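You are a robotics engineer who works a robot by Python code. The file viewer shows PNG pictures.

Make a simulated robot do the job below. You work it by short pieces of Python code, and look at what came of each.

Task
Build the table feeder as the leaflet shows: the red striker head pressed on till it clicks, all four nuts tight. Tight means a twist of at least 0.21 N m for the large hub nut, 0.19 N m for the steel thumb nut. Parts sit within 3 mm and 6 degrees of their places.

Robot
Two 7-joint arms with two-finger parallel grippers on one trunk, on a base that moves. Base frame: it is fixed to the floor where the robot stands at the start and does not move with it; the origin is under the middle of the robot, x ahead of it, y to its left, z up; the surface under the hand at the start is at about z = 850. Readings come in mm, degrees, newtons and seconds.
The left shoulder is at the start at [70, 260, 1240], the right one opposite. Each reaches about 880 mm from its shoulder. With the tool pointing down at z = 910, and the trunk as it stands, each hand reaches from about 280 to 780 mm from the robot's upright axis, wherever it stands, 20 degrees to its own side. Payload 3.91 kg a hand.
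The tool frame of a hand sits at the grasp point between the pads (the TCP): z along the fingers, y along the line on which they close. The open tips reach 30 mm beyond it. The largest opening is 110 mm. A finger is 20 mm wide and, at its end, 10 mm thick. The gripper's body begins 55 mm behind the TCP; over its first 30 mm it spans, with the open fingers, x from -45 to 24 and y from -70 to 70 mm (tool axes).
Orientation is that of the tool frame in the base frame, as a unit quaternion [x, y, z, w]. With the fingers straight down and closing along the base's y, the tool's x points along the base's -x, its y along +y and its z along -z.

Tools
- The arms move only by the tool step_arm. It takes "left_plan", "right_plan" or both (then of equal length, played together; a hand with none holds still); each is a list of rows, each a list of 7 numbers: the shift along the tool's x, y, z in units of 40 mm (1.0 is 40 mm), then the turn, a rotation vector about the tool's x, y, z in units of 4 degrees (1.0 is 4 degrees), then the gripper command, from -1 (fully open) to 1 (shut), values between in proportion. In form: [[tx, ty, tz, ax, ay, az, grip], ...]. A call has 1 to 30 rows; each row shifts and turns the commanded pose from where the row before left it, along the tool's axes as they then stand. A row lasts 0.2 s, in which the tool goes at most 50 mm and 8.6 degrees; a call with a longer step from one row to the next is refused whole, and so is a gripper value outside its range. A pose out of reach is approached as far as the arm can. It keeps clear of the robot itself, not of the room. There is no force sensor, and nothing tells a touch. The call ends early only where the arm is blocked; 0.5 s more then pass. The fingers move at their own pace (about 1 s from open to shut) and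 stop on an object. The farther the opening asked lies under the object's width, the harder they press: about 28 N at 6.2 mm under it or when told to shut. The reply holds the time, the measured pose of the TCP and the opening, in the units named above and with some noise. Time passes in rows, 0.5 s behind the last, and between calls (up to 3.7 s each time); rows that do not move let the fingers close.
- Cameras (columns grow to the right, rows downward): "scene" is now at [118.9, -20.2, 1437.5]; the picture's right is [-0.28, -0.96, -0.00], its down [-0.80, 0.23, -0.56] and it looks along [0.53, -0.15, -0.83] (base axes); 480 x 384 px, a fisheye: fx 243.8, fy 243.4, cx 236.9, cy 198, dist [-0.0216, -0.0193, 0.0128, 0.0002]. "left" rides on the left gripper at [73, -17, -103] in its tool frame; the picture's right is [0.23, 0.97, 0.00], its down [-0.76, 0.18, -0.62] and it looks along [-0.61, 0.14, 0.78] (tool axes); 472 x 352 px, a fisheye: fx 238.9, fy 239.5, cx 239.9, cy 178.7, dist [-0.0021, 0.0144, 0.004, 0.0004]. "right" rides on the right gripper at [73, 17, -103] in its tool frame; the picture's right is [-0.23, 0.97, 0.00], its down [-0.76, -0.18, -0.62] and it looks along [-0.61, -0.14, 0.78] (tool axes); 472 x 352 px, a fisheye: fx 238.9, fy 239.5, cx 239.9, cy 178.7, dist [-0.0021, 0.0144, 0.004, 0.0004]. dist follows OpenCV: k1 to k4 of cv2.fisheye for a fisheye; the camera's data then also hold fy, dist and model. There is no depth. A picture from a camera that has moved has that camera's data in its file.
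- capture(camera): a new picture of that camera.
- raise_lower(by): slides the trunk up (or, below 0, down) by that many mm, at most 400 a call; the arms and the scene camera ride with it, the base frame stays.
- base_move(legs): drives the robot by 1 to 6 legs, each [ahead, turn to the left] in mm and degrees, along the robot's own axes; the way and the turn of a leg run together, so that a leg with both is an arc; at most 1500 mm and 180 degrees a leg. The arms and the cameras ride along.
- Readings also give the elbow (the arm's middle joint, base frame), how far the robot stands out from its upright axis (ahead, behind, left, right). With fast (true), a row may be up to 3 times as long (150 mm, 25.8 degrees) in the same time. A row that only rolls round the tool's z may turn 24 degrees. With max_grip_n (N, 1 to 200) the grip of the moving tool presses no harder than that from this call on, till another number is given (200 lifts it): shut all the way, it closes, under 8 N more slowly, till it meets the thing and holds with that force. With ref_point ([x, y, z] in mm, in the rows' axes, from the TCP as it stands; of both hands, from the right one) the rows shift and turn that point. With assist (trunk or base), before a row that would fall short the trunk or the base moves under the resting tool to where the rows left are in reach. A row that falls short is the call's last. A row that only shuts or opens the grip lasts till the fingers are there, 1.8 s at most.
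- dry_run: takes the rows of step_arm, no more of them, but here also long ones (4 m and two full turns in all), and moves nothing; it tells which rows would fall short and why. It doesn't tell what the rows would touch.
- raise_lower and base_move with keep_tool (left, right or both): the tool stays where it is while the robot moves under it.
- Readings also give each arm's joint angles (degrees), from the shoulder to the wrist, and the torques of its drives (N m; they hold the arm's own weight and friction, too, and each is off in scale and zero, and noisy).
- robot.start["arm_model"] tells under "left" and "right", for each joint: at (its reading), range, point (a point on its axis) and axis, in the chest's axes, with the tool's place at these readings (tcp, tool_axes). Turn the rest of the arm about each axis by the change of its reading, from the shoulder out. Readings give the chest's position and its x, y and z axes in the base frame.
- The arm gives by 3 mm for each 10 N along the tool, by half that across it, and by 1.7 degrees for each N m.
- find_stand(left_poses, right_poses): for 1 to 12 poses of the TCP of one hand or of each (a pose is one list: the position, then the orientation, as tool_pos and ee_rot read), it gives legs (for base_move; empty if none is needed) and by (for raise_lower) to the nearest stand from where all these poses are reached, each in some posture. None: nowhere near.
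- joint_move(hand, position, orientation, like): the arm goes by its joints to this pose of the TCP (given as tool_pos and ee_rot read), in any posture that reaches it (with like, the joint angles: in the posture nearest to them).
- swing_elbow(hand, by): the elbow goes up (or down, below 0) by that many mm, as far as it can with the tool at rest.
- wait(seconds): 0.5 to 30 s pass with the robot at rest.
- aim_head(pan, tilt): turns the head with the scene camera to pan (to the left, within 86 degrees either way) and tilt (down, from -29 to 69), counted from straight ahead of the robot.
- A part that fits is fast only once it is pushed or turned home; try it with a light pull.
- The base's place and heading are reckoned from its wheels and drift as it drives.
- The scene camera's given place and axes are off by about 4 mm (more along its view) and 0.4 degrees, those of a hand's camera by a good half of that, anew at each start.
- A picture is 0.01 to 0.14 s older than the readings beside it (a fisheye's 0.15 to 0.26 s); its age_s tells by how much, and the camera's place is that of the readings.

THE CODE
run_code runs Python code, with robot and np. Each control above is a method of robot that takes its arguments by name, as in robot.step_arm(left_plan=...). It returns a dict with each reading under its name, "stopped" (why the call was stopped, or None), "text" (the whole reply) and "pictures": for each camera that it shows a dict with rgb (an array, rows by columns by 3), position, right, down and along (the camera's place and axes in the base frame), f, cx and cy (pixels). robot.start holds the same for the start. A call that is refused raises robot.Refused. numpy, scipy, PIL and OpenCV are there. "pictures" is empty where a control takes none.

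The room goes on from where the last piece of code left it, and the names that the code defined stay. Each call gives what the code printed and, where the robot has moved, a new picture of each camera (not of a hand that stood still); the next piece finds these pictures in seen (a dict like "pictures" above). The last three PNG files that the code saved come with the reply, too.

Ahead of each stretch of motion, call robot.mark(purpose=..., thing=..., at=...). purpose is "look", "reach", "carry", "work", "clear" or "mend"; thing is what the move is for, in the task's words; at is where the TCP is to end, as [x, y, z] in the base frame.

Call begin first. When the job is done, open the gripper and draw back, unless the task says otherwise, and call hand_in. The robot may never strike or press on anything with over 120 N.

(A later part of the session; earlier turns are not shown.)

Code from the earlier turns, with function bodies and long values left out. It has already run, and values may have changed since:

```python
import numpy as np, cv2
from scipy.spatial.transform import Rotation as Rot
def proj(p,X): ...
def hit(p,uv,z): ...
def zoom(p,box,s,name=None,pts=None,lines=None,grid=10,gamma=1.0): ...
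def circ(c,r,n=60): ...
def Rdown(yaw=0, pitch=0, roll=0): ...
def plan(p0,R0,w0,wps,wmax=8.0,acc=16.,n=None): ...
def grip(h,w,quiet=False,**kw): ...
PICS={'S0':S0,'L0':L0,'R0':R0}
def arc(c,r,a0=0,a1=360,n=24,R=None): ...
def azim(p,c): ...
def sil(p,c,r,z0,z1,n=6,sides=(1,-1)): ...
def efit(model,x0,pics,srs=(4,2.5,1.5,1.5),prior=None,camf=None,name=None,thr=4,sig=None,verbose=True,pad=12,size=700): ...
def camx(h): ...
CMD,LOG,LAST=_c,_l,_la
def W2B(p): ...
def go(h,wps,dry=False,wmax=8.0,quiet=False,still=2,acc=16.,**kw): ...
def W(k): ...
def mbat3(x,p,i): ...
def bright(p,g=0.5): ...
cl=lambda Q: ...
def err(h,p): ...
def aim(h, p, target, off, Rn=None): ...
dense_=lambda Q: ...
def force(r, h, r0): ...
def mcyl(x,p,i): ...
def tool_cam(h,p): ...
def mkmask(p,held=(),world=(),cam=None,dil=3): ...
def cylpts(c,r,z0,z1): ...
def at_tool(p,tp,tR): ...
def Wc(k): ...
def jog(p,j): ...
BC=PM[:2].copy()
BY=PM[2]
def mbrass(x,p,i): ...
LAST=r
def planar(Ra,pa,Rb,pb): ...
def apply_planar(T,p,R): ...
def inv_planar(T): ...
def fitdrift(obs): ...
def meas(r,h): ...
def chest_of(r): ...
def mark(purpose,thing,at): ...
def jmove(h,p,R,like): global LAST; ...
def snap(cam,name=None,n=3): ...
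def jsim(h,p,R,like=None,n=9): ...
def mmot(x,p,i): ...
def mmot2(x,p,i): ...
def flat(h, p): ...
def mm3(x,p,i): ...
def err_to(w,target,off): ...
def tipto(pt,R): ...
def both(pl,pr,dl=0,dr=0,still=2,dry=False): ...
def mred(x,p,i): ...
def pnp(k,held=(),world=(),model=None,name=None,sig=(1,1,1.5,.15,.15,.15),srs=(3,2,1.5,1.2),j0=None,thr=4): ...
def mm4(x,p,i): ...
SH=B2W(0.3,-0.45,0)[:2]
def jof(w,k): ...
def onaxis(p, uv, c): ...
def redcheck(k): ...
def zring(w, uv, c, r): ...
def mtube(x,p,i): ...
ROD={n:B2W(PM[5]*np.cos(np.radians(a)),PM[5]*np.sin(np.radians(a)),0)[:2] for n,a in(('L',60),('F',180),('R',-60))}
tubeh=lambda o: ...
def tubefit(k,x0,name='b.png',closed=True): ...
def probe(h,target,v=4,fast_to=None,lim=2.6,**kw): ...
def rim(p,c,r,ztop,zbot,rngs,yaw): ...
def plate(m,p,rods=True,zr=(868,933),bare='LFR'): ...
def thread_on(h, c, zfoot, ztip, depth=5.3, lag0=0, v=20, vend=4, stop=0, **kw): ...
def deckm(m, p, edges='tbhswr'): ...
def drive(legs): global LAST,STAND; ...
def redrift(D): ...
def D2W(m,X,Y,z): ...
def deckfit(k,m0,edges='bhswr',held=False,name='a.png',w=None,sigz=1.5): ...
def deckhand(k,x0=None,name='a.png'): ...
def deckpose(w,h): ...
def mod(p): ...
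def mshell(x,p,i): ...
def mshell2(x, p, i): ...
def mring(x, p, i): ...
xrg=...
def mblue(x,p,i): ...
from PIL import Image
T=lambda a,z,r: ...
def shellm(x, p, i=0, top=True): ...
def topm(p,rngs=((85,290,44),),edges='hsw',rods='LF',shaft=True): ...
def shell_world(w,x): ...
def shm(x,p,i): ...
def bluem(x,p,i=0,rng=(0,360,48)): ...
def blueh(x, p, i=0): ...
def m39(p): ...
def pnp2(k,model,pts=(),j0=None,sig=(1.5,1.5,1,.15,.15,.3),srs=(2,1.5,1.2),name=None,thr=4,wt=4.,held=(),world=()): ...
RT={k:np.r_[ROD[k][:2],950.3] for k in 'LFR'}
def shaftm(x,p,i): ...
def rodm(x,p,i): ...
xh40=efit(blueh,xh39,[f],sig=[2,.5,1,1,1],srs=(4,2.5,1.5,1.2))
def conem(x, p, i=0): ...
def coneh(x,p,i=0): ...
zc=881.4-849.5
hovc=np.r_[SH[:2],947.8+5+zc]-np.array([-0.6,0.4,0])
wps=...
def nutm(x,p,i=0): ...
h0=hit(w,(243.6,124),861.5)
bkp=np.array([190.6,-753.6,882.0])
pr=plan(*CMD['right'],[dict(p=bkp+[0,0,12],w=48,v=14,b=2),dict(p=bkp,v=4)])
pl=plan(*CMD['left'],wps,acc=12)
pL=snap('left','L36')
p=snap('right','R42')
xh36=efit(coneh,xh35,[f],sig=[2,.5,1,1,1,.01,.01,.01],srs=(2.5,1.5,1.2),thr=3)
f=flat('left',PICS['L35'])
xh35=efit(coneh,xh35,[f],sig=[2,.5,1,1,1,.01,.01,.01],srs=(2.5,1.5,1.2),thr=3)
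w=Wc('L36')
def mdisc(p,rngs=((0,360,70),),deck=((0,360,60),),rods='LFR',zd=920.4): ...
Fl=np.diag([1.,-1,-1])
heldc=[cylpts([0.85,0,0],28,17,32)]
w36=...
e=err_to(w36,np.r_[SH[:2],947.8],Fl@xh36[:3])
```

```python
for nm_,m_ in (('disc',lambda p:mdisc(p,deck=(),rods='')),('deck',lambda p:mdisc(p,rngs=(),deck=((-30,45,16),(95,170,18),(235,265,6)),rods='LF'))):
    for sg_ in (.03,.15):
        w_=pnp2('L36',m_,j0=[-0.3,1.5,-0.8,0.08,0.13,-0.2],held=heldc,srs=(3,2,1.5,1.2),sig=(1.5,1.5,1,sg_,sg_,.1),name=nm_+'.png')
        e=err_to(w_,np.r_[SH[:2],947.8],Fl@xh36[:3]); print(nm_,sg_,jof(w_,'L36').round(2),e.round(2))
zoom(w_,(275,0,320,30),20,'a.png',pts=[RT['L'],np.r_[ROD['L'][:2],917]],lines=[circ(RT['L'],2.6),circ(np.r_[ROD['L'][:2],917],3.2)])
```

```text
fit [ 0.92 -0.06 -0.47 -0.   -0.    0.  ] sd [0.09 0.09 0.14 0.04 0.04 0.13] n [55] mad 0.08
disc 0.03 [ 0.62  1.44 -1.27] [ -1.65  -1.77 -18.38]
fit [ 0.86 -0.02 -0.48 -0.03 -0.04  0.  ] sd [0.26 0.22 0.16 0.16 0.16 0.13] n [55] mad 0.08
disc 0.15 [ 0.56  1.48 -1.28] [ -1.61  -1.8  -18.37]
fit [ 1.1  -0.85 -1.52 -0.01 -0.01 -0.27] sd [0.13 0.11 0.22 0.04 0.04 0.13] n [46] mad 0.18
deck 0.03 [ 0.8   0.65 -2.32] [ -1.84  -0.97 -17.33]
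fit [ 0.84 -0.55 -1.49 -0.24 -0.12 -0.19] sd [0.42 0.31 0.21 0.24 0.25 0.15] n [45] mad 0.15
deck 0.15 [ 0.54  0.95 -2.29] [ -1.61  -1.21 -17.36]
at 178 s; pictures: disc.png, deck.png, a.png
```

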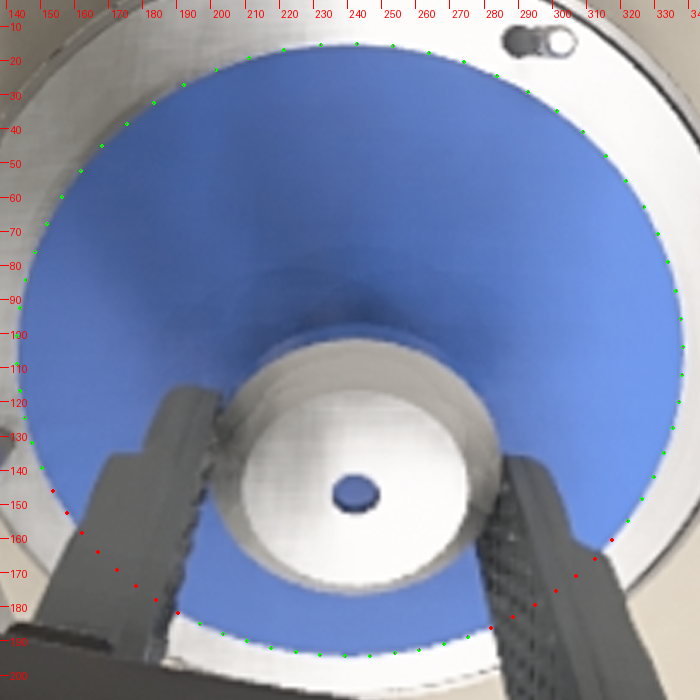

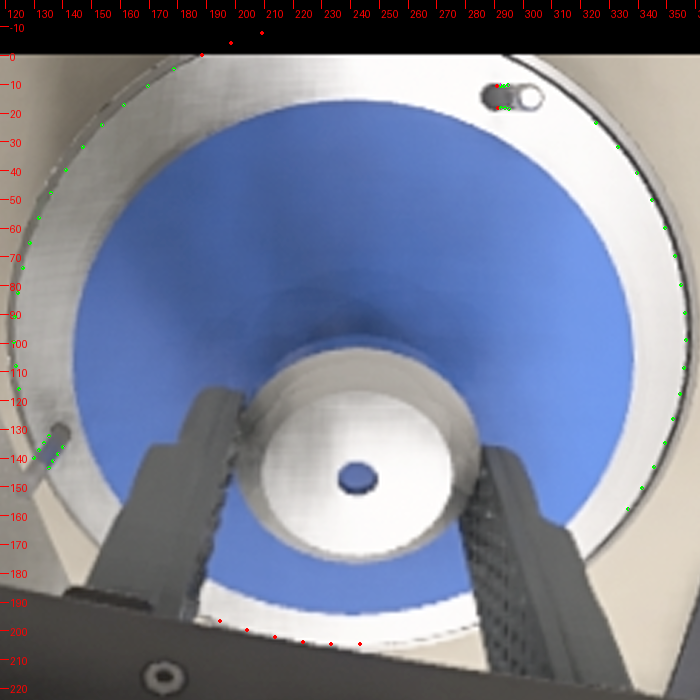

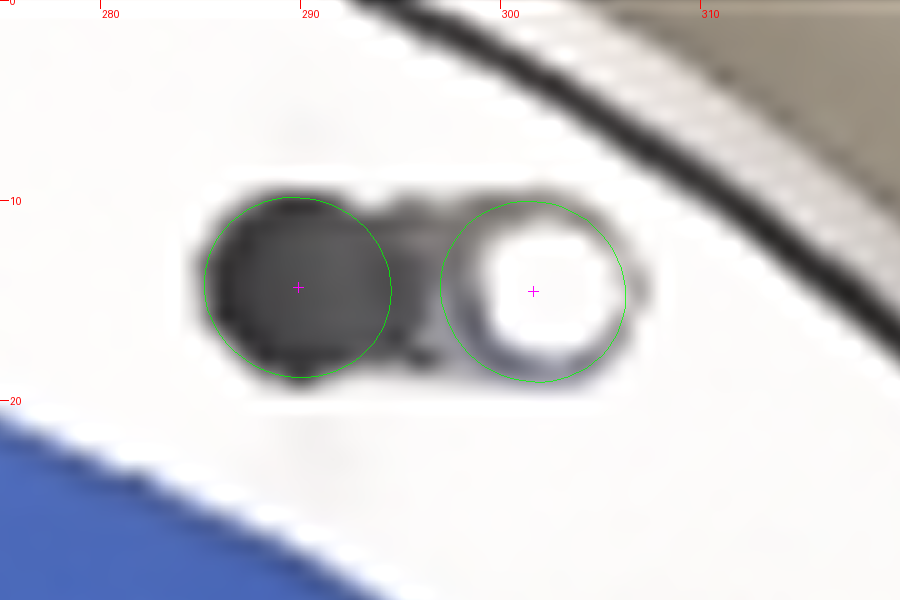

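```python
c=np.r_[hovc[0]-1.65,hovc[1]-1.65,953.0]
ok=thread_on('left',c,931.4,947.8,lag0=-0.5,v=8,vend=3)
p=snap('left','L37')
f=flat('left',p); xh37=efit(coneh,xh36,[f],sig=[2,.5,1,1,1,.01,.01,.01],srs=(2.5,1.5,1.2),thr=3)
w37=pnp2('L37',lambda p:mdisc(p,deck=(),rods=''),j0=[0.6,1.4,-1.2,0.08,0.13,-0.2],held=heldc,srs=(3,2,1.5,1.2),sig=(1.5,1.5,1,.1,.1,.1))
print(w37['tool'][0]+w37['tool'][1]@Fl@xh37[:3])
zoom(p,(150,60,340,220),6,'a.png',gamma=0.8)
```

```text
probe left force [2.9 1.3 1.6] lag read [ 0.5  2.5 -1. ] cam [-1.2  1.1 -0.6] w 52.4 True
t 180.1 stopped None chest [9.9, -0.5, 1241.4]
left [ 452.24917789 -119.91137655  952.7       ] err [-0.1  2.  -0.3] [ 0.    0.   -0.24] yaw -124.9 w 52.4 
   q [102.1, -2.7, -112.2, 98.3, -65.8, 8.8, 80.0] tq [18.0, 0.2, 7.25, -0.13, 0.15, 0.46, -0.11] elb [492.4, 99.0, 1310.7]
[ 4.2 -0.2 -0.2]
L37 cam-cmd [-1.63  1.84  1.63] [ 0.01  0.1  -0.08]
fit [  0.93   0.04 -17.11   0.03  -0.1    6.01  19.87  26.9 ] sd [0.15 0.08 0.33 0.41 0.46 0.01 0.01 0.01] n [61] mad 0.08
fit [-0.13  0.48  0.56 -0.   -0.02  0.  ] sd [0.14 0.11 0.15 0.12 0.12 0.13] n [43] mad 0.05
[ 453.30724577 -119.17116843  935.2513943 ]
at 180 s; pictures: scene, left, a.png
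```

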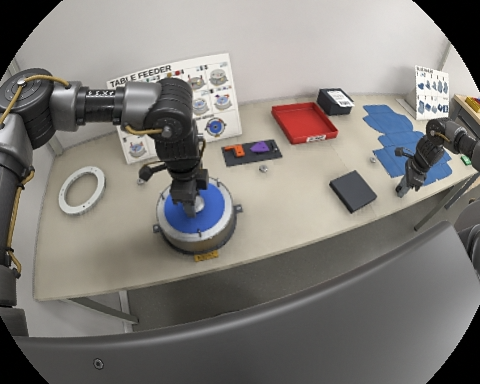

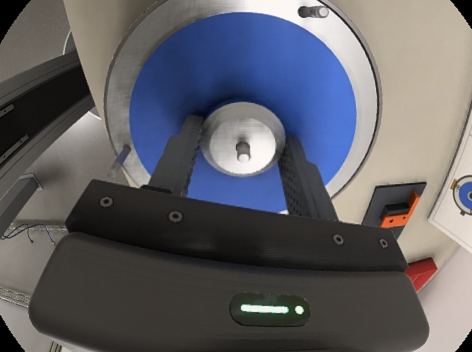

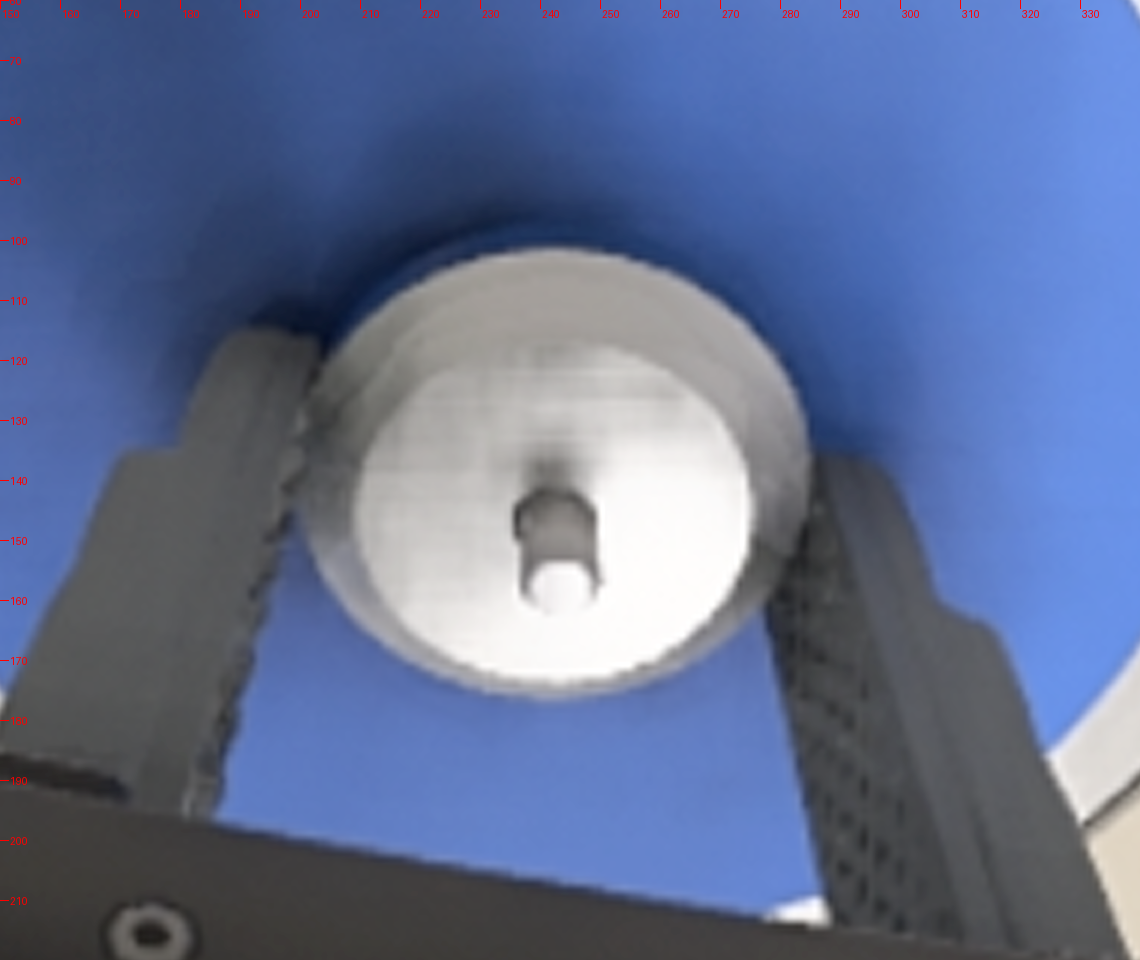

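```python
print(xrg)
f=flat('right',PICS['R42'])
def nuth(x,p,i=0):
    Rr=Rot.from_euler('xy',x[3:5],degrees=True).as_matrix(); c=np.array(x[:3]); cb=c+Rr@[0,0,-x[7]]
    return [arc(c,x[5],-45,45,12,R=Rr),arc(c,x[5],125,235,14,R=Rr),arc(c,x[6],0,360,14,R=Rr),arc(cb,x[5],-40,50,12,R=Rr)]
xn42=efit(nuth,[0,0,-21.5,0,0,16.7,4,10],[f],sig=[2,.3,1,.3,.3,.3,.3,1],srs=(3,2,1.5,1.2),thr=2.5,name='a.png')
RGC=np.array([756.6,198.2]); azp=256.7
rgp=np.r_[RGC+87.6*np.array([np.cos(np.radians(BY+azp)),np.sin(np.radians(BY+azp))]),925.]
Rrg=Rdown(BY+azp-90)
p0=CMD['left'][0]
wl=[dict(p=p0+[0,0,42],v=22,b=10),dict(p=p0+(rgp-p0)*[.55,.55,0]+[0,0,45],R=Rdown(BY+205),v=46,b=40),dict(p=rgp,R=Rrg,w=50,v=40)]
p1=CMD['right'][0]; Rn0=Rdown(BY+352)
hovn=np.r_[SH[:2],947.8+6+32]-np.array([2.0,-0.5,0])
wr=[dict(p=p1+[0,0,20],v=14,b=6),dict(p=p1+(hovn-p1)*[.3,.3,0]+[0,0,105],R=Rdown(BY+268),v=48,b=50),dict(p=hovn+[0,0,14],R=Rn0,v=48,b=6),dict(p=hovn,v=8)]
pl=plan(CMD['left'][0],CMD['left'][1],68,wl); pr=plan(*CMD['right'],wr)
print(len(pl),len(pr))
for a_ in pr: print(W2B(a_[0]).round(0),round(a_[0][2]-32),end=' | ')
both(pl,pr,dry=True)
```

```text
[ 756.57183213  198.21781396  865.13342239  100.84864587   74.5148999  -177.91477734    3.02242667]
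fit [  0.65   0.56 -21.34  -0.03  -0.24  16.61   4.1    9.9 ] sd [0.74 0.17 1.19 0.36 0.49 0.18 0.08 0.38] n [51] mad 0.10
15 21
[ -94. -680.] 860 | [ -93. -676.] 872 | [ -90. -652.] 882 | [ -85. -615.] 897 | [ -80. -575.] 914 | [ -74. -534.] 931 | [ -68. -492.] 946 | [ -63. -450.] 955 | [ -57. -406.] 957 | [ -51. -362.] 958 | [ -45. -318.] 959 | [ -39. -274.] 960 | [ -33. -230.] 962 | [ -27. -186.] 963 | [ -21. -142.] 964 | [-15. -99.] 965 | [ -9. -55.] 966 | [ -5. -21.] 967 | [-2. -3.] 967 | [-2. -0.] 961 | [-2. -0.] 954 | 21 rows: every row is in reach
at 180 s; pictures: scene, a.png
```

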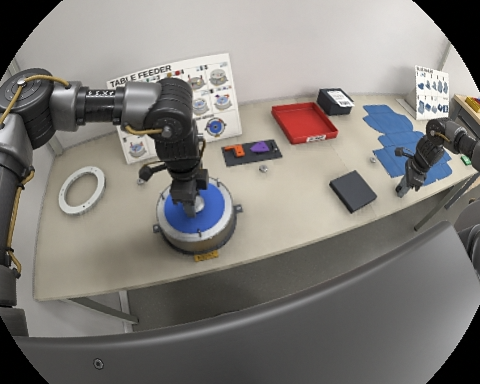

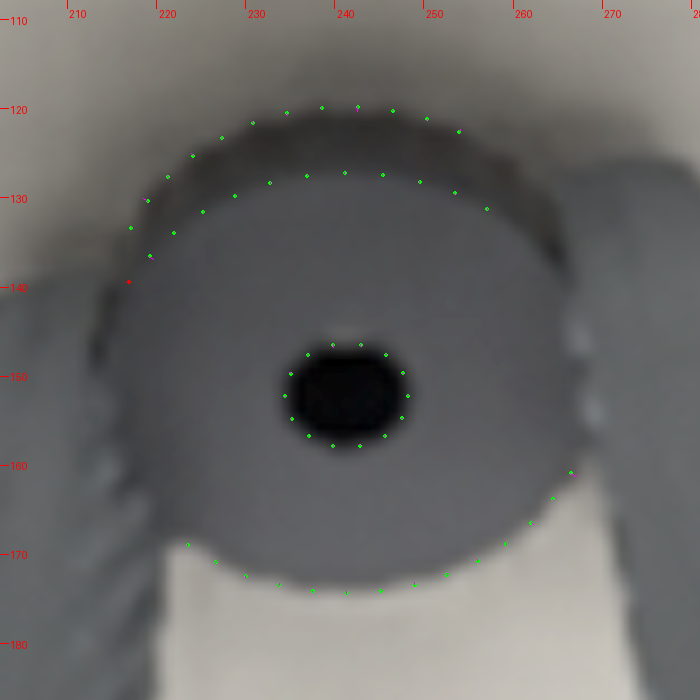

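```python
mark('clear','steel cone',p0+[0,0,42])
r=grip('left',68,quiet=True)
mark('carry','hub nut',hovn+[0,0,-6])
r=both(pl,pr)
p=snap('right','R43'); pL=snap('left','L38')
f=flat('right',p); xn43=efit(nuth,xn42,[f],sig=[2,.3,.3,.5,.5,.01,.01,.01],srs=(3,2,1.5,1.2),thr=2.5)
w=Wc('R43')
zoom(w,(90,0,400,250),4,'a.png',gamma=0.8,pts=[RT[k] for k in 'LRF'],lines=[circ(np.r_[BC[:2],917],95.5),circ(np.r_[SH[:2],920.4],77.85)])
```

```text
t 186.4 stopped None chest [9.8, -0.1, 1241.0]
left [715.6829417  121.49838316 924.3       ] err [ 0.1  0.7 -0.7] [-0.06  0.25 -0.2 ] yaw 151.9 w 50.4 
   q [97.5, 19.0, -127.5, 58.6, -62.7, 24.1, -61.0] tq [23.12, -0.74, 4.83, -2.49, 0.02, 0.05, -0.11] elb [520.9, 242.1, 1270.0]
right [ 453.74743507 -119.00847821  985.3       ] err [ 2.3  0.3 -0.5] [ 0.02  0.11 -0.44] yaw -23.1 w 29.9 
   q [106.4, -0.9, -111.2, 100.8, -66.0, 12.3, -159.8] tq [20.72, 2.92, 8.23, -2.89, -0.16, 0.02, 0.37] elb [374.3, -325.3, 1336.4]
R43 cam-cmd [ 3.45  1.39 -2.13] [ 0.    0.12 -0.41]
L38 cam-cmd [-0.56  1.25 -0.81] [-0.03  0.39 -0.15]
fit [  0.65   0.63 -21.22  -0.05  -1.93  16.61   4.1    9.9 ] sd [0.2  0.1  0.35 0.55 0.62 0.01 0.01 0.01] n [45] mad 0.12
at 186 s; pictures: scene, right, left, a.png
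```

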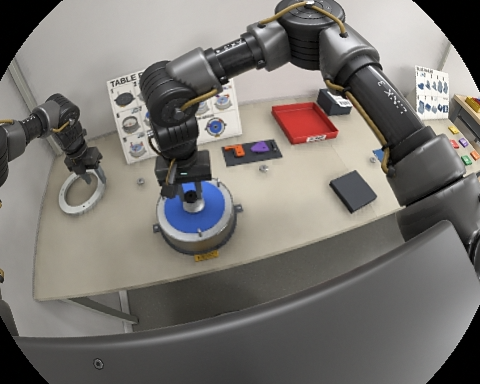

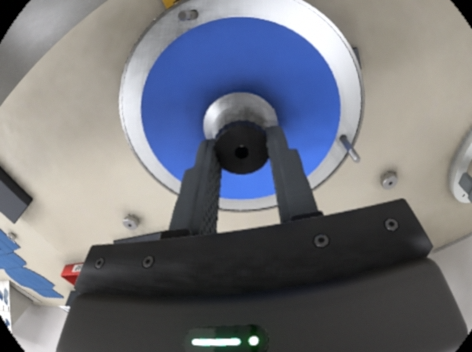

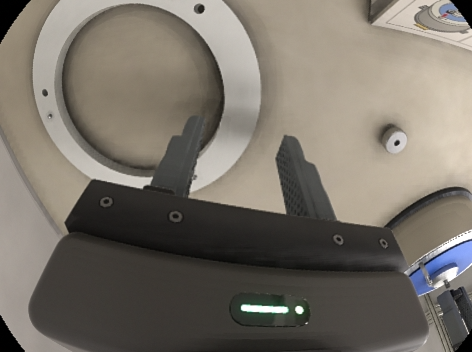

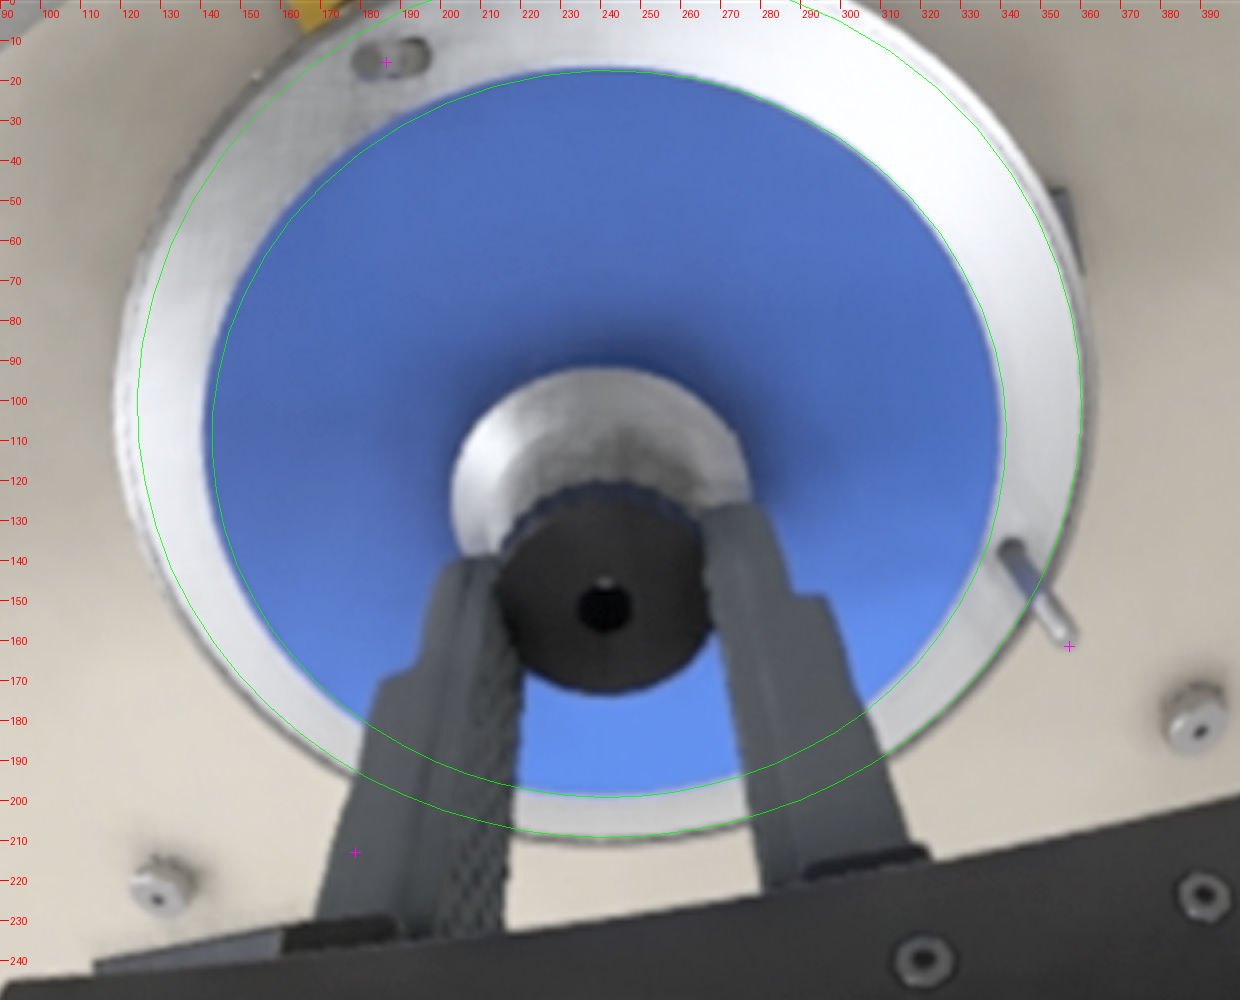

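```python
heldn=[cylpts([0.65,-0.6,0],18,21,32)]
def mcone(p,rng=(-60,60,14)):
    az=azim(p,SH); return [arc(np.r_[SH[:2],928.8],26.95,az+rng[0],az+rng[1],rng[2])]
w43=pnp2('R43',lambda p:mdisc(p,deck=(),rods=''),j0=[1,-1,-1,0,0.1,-0.35],held=heldn,srs=(3,2,1.5,1.2),sig=(1.5,1.5,1,.1,.1,.1),name='a.png')
e=err_to(w43,np.r_[SH[:2],947.8],Fl@(xn42[:3]-[0,0,9.9])); print(jof(w43,'R43').round(2),e.round(2))
w40b=pnp2('R40',lambda p:mdisc(p,rngs=(),deck=((-110,-68,10),(-54,-35,6),(15,54,12),(68,110,10)),rods='LR'),j0=[2,-0.5,-1,0,0.1,-0.35],srs=(3,2,1.5,1.2),sig=(1.5,1.5,1,.1,.1,.1))
print(jof(w40b,'R40').round(2), w40b['tool'][0]+w40b['tool'][1]@Fl@xh40[:3], SH)
w43b=pnp2('R43',lambda p:mdisc(p,rngs=(),deck=((100,130,6),(230,310,18),(-35,35,12),(70,100,6)),rods='LF'),j0=[1,-1,-1,0,0.1,-0.35],held=heldn,srs=(3,2,1.5,1.2),sig=(1.5,1.5,1,.1,.1,.1),name='b.png',thr=3)
print(jof(w43b,'R43').round(2))
```

```text
fit [ 0.74  2.09  0.41 -0.09 -0.1   0.  ] sd [0.25 0.25 0.15 0.15 0.17 0.13] n [55] mad 0.08
[ 1.74  1.09 -0.59] [ 1.08 -1.28 -6.16]
fit [ 0.39  0.19 -0.54 -0.2  -0.2  -0.14] sd [0.21 0.28 0.13 0.18 0.21 0.15] n [51] mad 0.15
[ 2.39 -0.31 -1.54] [ 453.36576908 -119.45822226  920.21485127] [ 453.42421576 -119.81967454]
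fit [ 1.12  1.01 -0.09  0.05  0.02  0.14] sd [0.29 0.23 0.17 0.13 0.12 0.13] n [44] mad 0.17
[ 2.12  0.01 -1.09]
at 186 s; pictures: a.png, b.png
```

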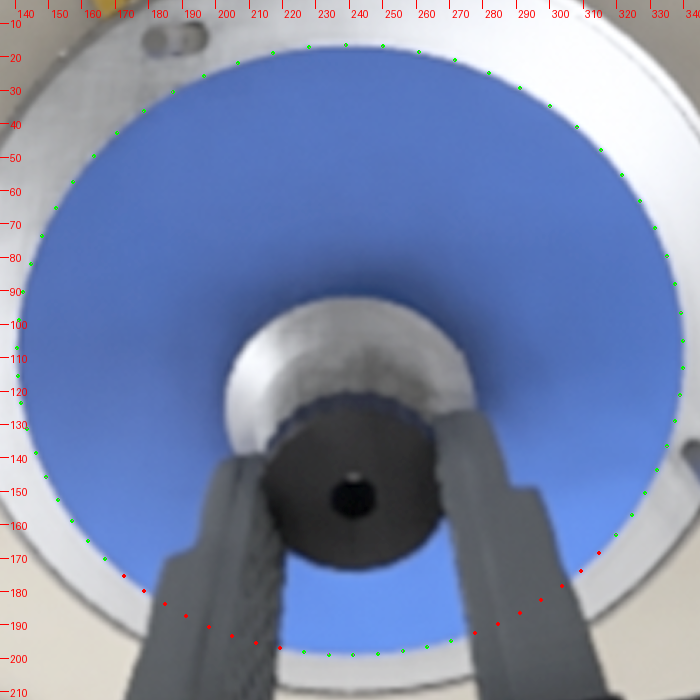

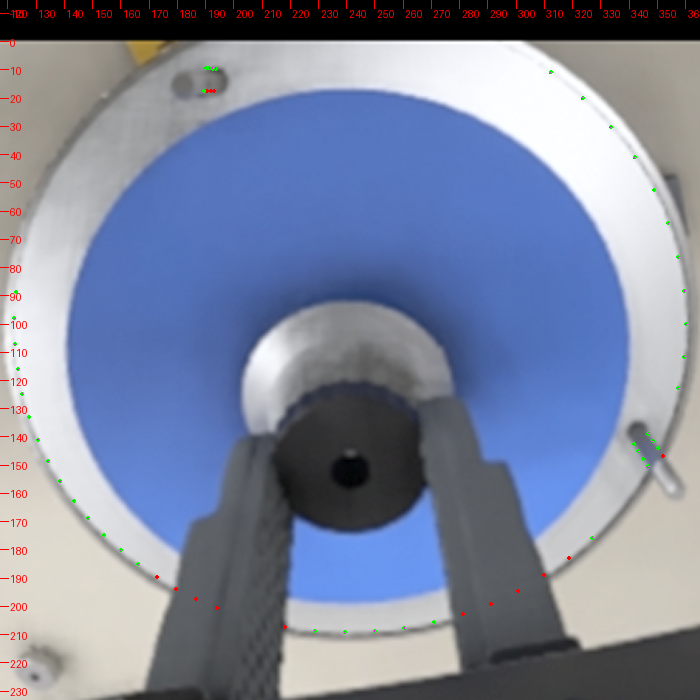

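```python
OFFN=np.array([0.65,-0.45,0])
AX=CMD['right'][0]+CMD['right'][1]@OFFN+np.r_[e[:2],0]   # commanded place of the nut's axis
tp0=AX-CMD['right'][1]@OFFN
rN0=LAST
r=go('right',[dict(p=tp0+[0,0,-3],v=3,b=0.3),dict(p=tp0+[0,0,-8.5],v=2.5)])
print(force(r,'right',rN0))
def nutstate(k,j0=None,name=None):
    p=snap('right',k)
    f=flat('right',p); x=efit(nuth,xn42,[f],sig=[2,.3,1.,.5,.5,.01,.01,.01],srs=(3,2,1.5,1.2),thr=2.5,verbose=False)
    w=pnp2(k,lambda p:mdisc(p,deck=(),rods=''),j0=j0 if j0 is not None else [1.8,0.8,-0.6,0,0.1,-0.35],held=heldn,srs=(4,3,2,1.5,1.2),sig=(1.5,1.5,2,.1,.1,.1),name=name)
    top=w['tool'][0]+w['tool'][1]@Fl@x[:3]
    print('in hand',x[:5].round(2),'jof',jof(w,k).round(2),'nut top',(top-np.r_[SH[:2],0]).round(2),'bottom',round(top[2]-9.9,2))
    return w,x
w44,x44=nutstate('R44',name='b.png')
zoom(w44,(190,80,300,190),8,'a.png',gamma=0.5)
```

```text
t 187.8 stopped None chest [9.1, 0.0, 1241.1]
right [ 453.45110899 -120.90905466  980.3       ] err [ 1.  -0.3  3. ] [ 0.    0.   -0.11] yaw -22.7 w 29.9 
   q [105.8, -1.0, -111.6, 100.7, -65.7, 11.5, -160.3] tq [18.24, 1.58, 6.48, -2.35, 0.16, -0.04, 0.35] elb [378.4, -324.2, 1332.0]
[-0.  -1.   7.1]
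R44 cam-cmd [1.62 2.26 1.94] [ 0.12 -0.03 -0.05]
fit [-1.23 -0.12  2.98 -0.05 -0.09  0.  ] sd [0.21 0.19 0.14 0.13 0.15 0.13] n [54] mad 0.06
in hand [  0.8    0.58 -20.94  -0.03  -2.15] jof [0.57 0.68 2.38] nut top [ -1.32  -0.34 958.73] bottom 948.83
at 188 s; pictures: scene, right, b.png, a.png
```

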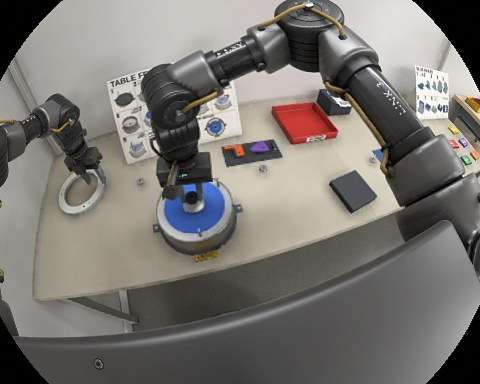

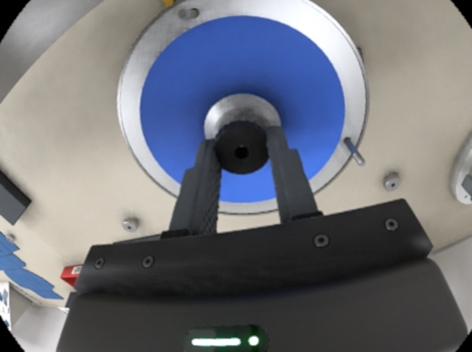

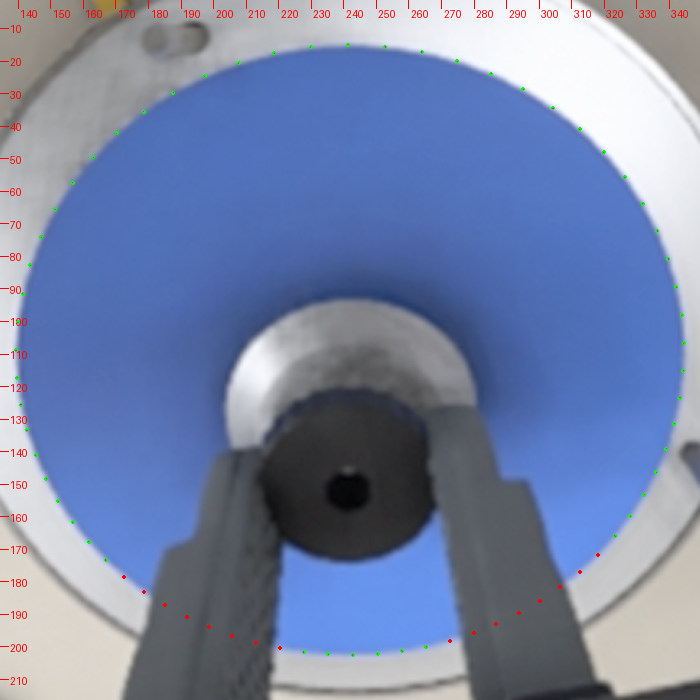

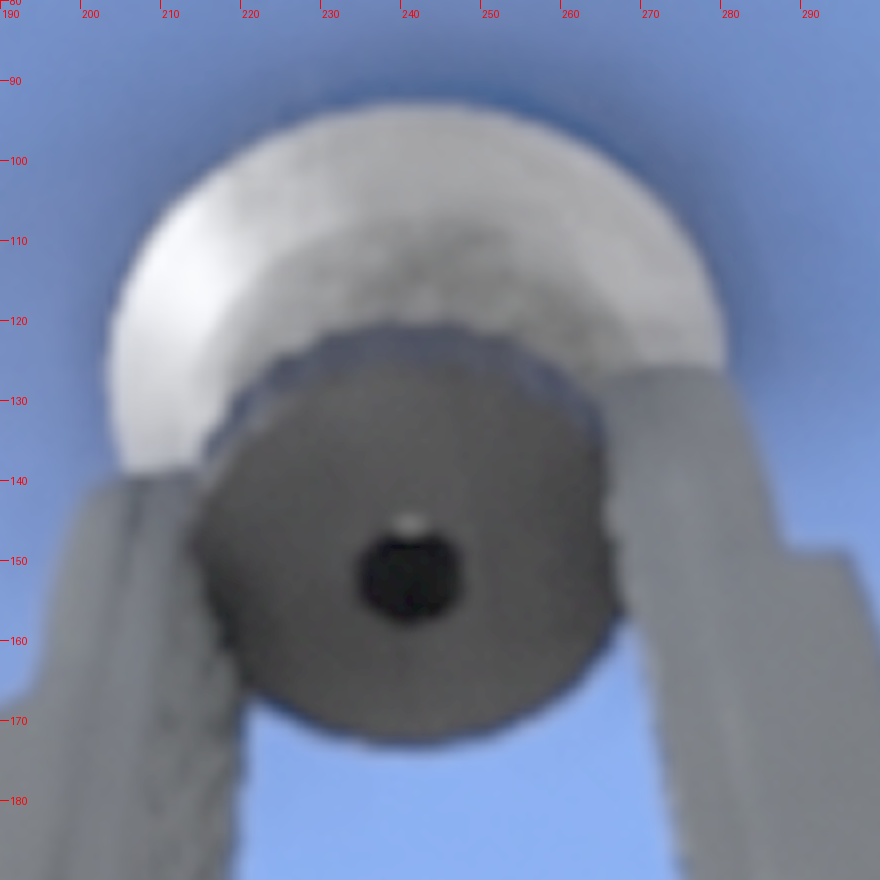

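```python
cc=w37['tool'][0]+w37['tool'][1]@Fl@xh37[:3]
print(onaxis(w37,(243.3,157.4),SH), cc)
def tipm(x,p,i):
    c=np.array([x[0],x[1]]); az=azim(p,c)
    return sil(p,c,x[2],938,946,5)+[arc([x[0],x[1],x[3]],x[4],az-70,az+70,6),arc([x[0],x[1],x[3]],x[4],az+130,az+230,4)]
w37.pop('mask',None)
x=efit(tipm,[SH[0],SH[1]+0.4,3.9,948,3.2],[w37],sig=[.3,.3,.2,2,.3],srs=(2,1.5,1.2),name='a.png',thr=3)
a=zoom(PICS['R43'],(225,135,260,170),18,gamma=0.45); b=zoom(PICS['R44'],(225,135,260,170),18,gamma=0.45); c_=zoom(PICS['R42'],(225,135,260,170),18,gamma=0.45)
Image.fromarray(np.hstack([np.array(c_),np.array(a),np.array(b)])).save('b.png')
zoom(PICS['L38'],(400,220,472,330),10,'c.png',gamma=0.7)
```

```text
(np.float64(945.52), array([ 0.16, -0.06])) [ 453.30724577 -119.17116843  935.2513943 ]
fit [ 453.68 -119.48    3.81  947.16    3.13] sd [0.16 0.39 0.08 0.66 0.12] n [19] mad 0.14
at 188 s; pictures: a.png, b.png, c.png
```

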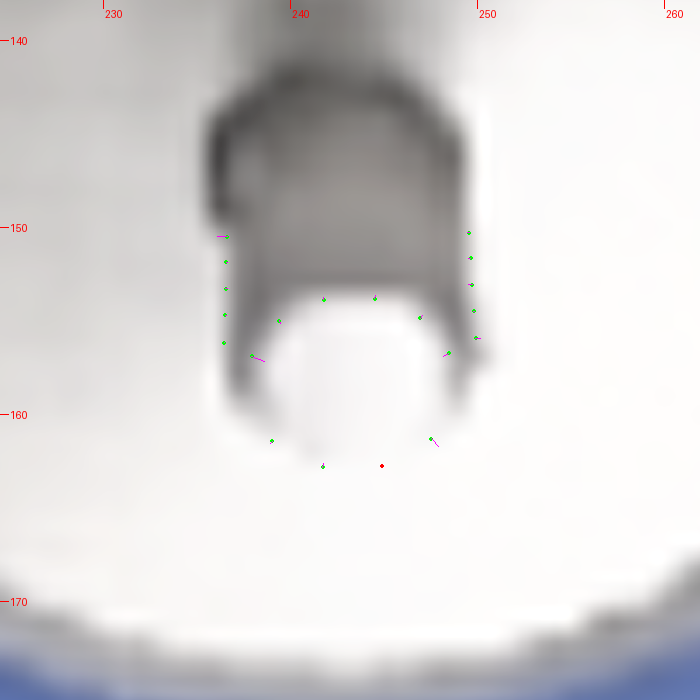

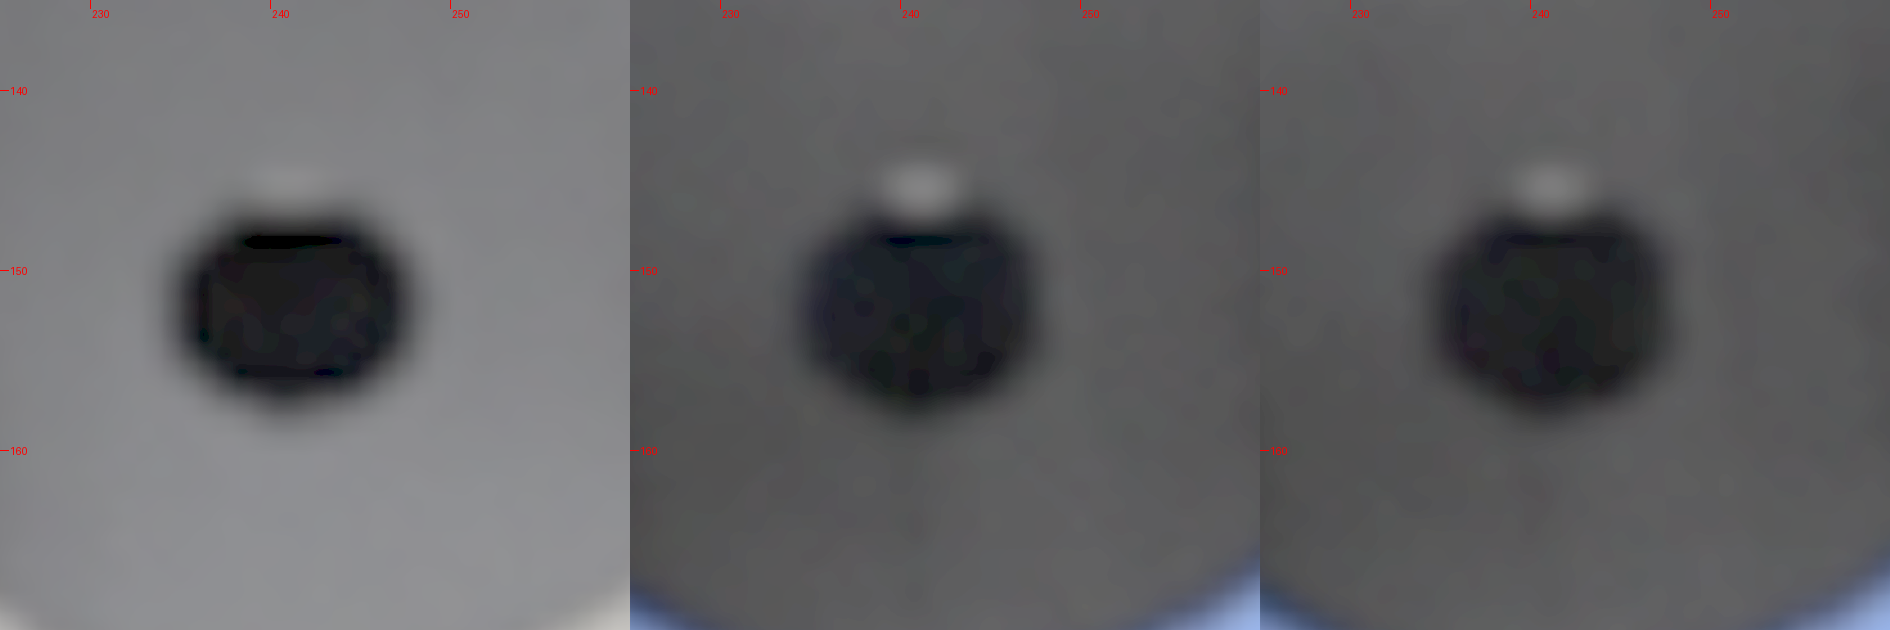

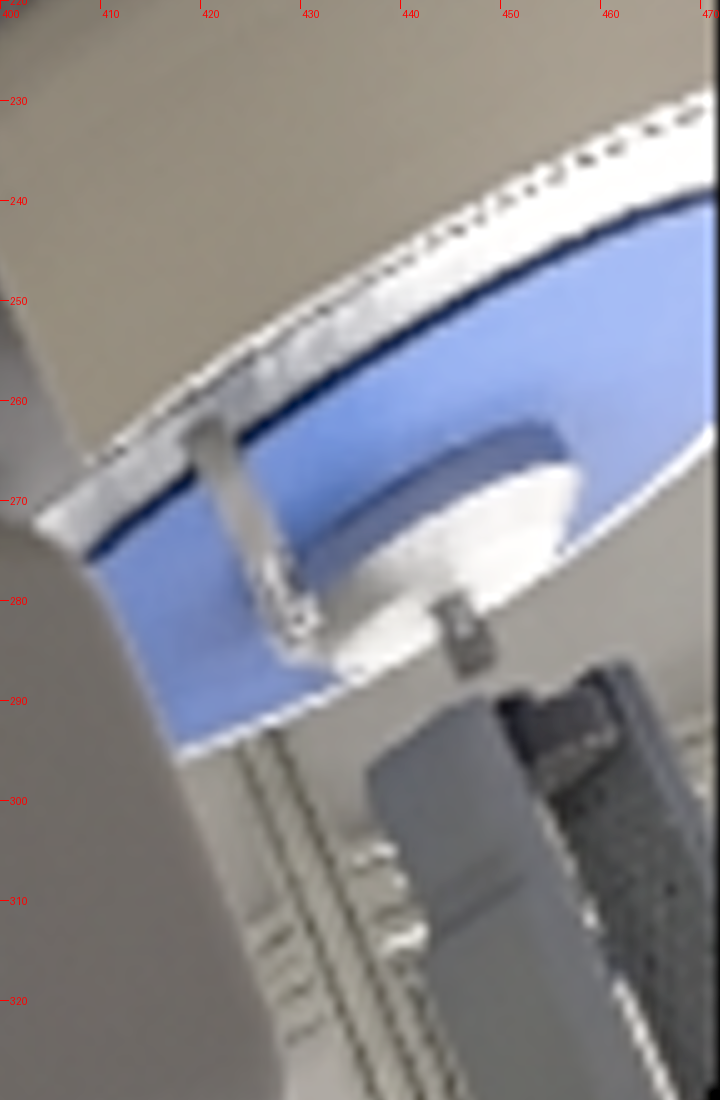

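```python
pL=snap('left','L39',n=8); s=snap('scene','S13',n=8)
a=zoom(PICS['L38'],(425,260,472,312),16,gamma=0.7); b=zoom(pL,(425,260,472,312),16,gamma=0.7)
Image.fromarray(np.hstack([np.array(a),np.array(b)])).save('a.png')
zoom(s,(170,180,215,220),18,'b.png',gamma=0.7)
```

```text
L39 cam-cmd [-0.58  2.25  0.13] [-0.09  0.36 -0.25]
at 188 s; pictures: a.png, b.png
```

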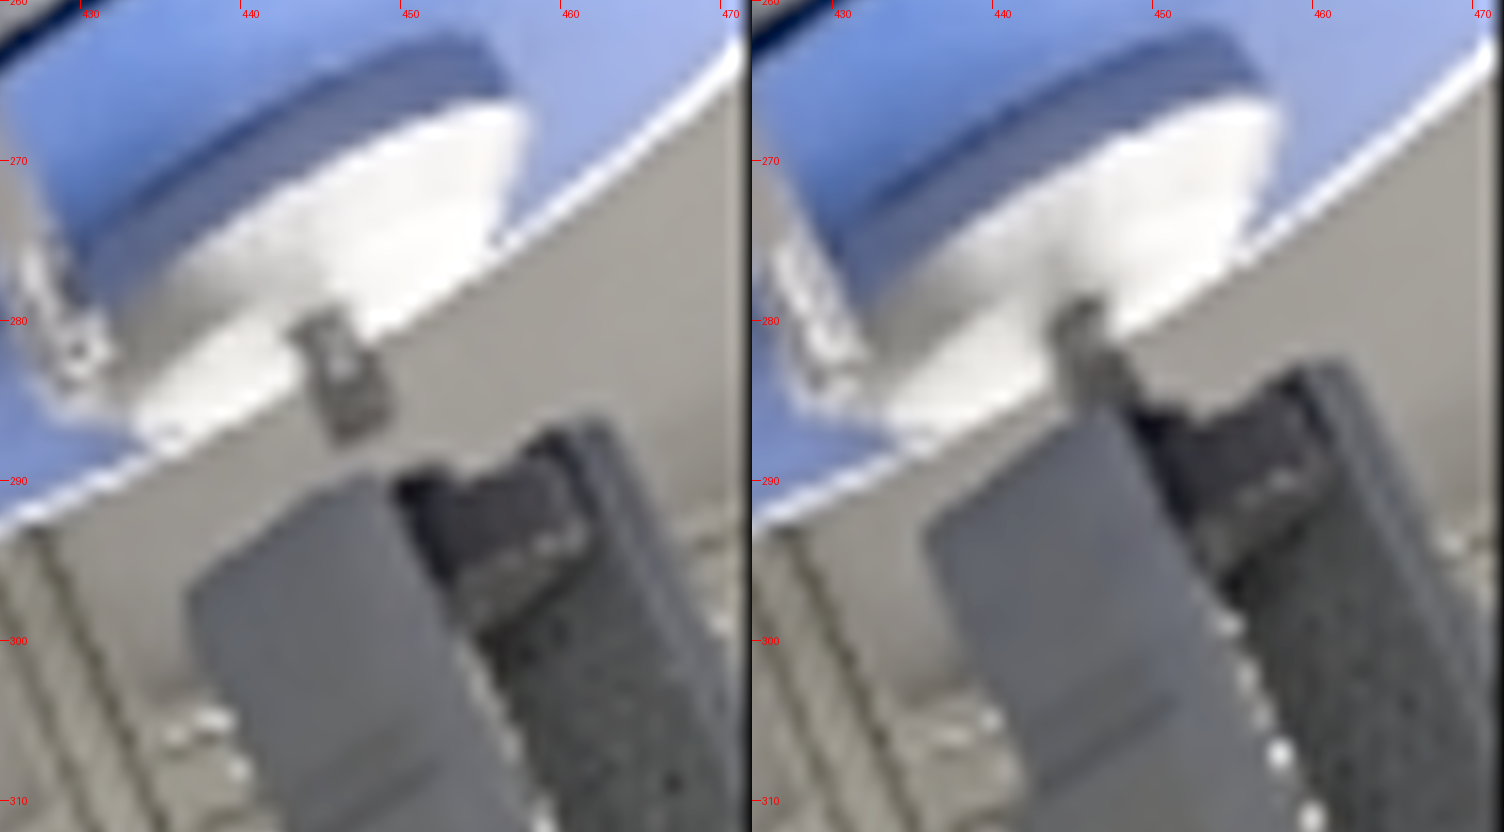

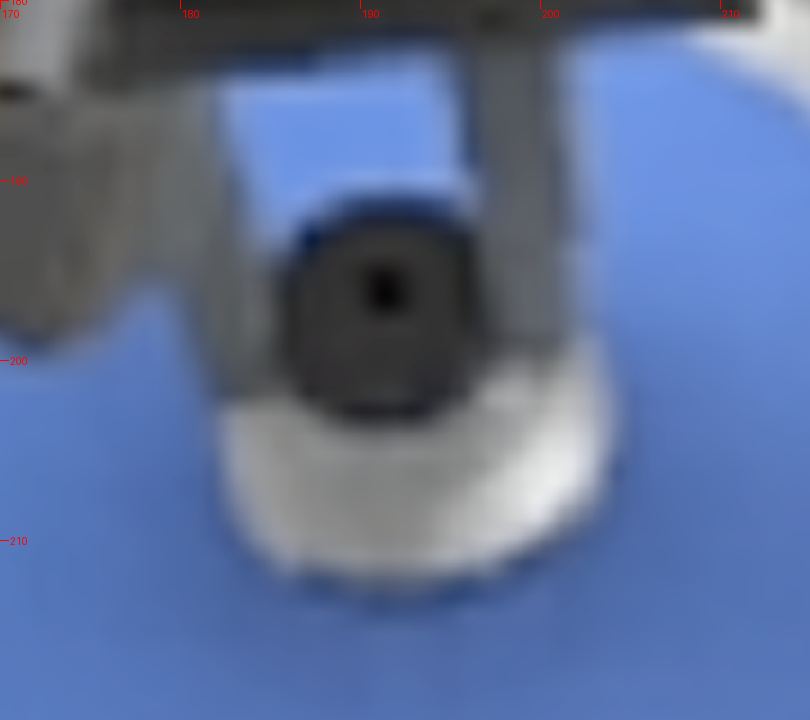

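```python
def msideL(p):
    az=azim(p,SH)
    return [arc(np.r_[SH[:2],920.4],77.85,az+150,az+215,10),arc(np.r_[SH[:2],920.4],77.85,az+15,az+60,8),arc(np.r_[SH[:2],928.8],26.95,az-70,az+40,12),arc(np.r_[SH[:2],920.4],26.95,az-70,az+40,10)]+sil(p,SH,3.85,938,946,4)
ims=[]
for kL,wR in(('L38',w43),('L39',w44)):
    w=Wc(kL)
    d=np.array([445,280.0])-proj(w,np.r_[SH[:2],935]); print(d)
    j=efit(lambda x,p,i:msideL(p),np.zeros(6),[w],camf=lambda x,p,i:jog(p,x),sig=(2,2,2,.3,.3,.3),srs=(3,2,1.2,1),thr=4,name=kL+'r.png')
    w=jog(w,j); globals()['wl'+kL[1:]]=w
    tp,tR=wR['tool']; L=[]
    for dz in (4.0,):
        c=np.array([0.65+0.583*dz,0.6-0.1416*dz,-21.3+dz]); rr=16.6*(1-dz/124.3)
        for zz,r_ in((0,rr),(-9.6,rr),(-14,8)):
            L.append([tp+tR@Fl@q for q in circ(c+[0,0,zz],r_)])
    L.append(circ(np.r_[SH[:2],947.5],3.3)); L.append(circ(np.r_[SH[:2],935],3.9))
    for sy in(1,-1): L.append([tp+tR@np.array(q) for q in([10,sy*15,0],[10,sy*15,30],[-10,sy*15,30],[-10,sy*15,0])])
    ims.append(np.array(zoom(w,(430,270,472,312),20,gamma=0.6,lines=L)))
Image.fromarray(np.hstack(ims)).save('a.png')
```

```text
[ 0.79611199 -0.89984515]
fit [-0.05  0.76  3.54  0.02 -0.8  -0.08] sd [2.38 2.18 1.83 0.34 0.29 0.31] n [42] mad 0.14
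[ 0.79611199 -0.89984515]
fit [-0.28  0.61  3.78 -0.01 -0.79 -0.09] sd [2.39 2.17 1.83 0.34 0.32 0.31] n [42] mad 0.18
at 188 s; pictures: L38r.png, L39r.png, a.png
```

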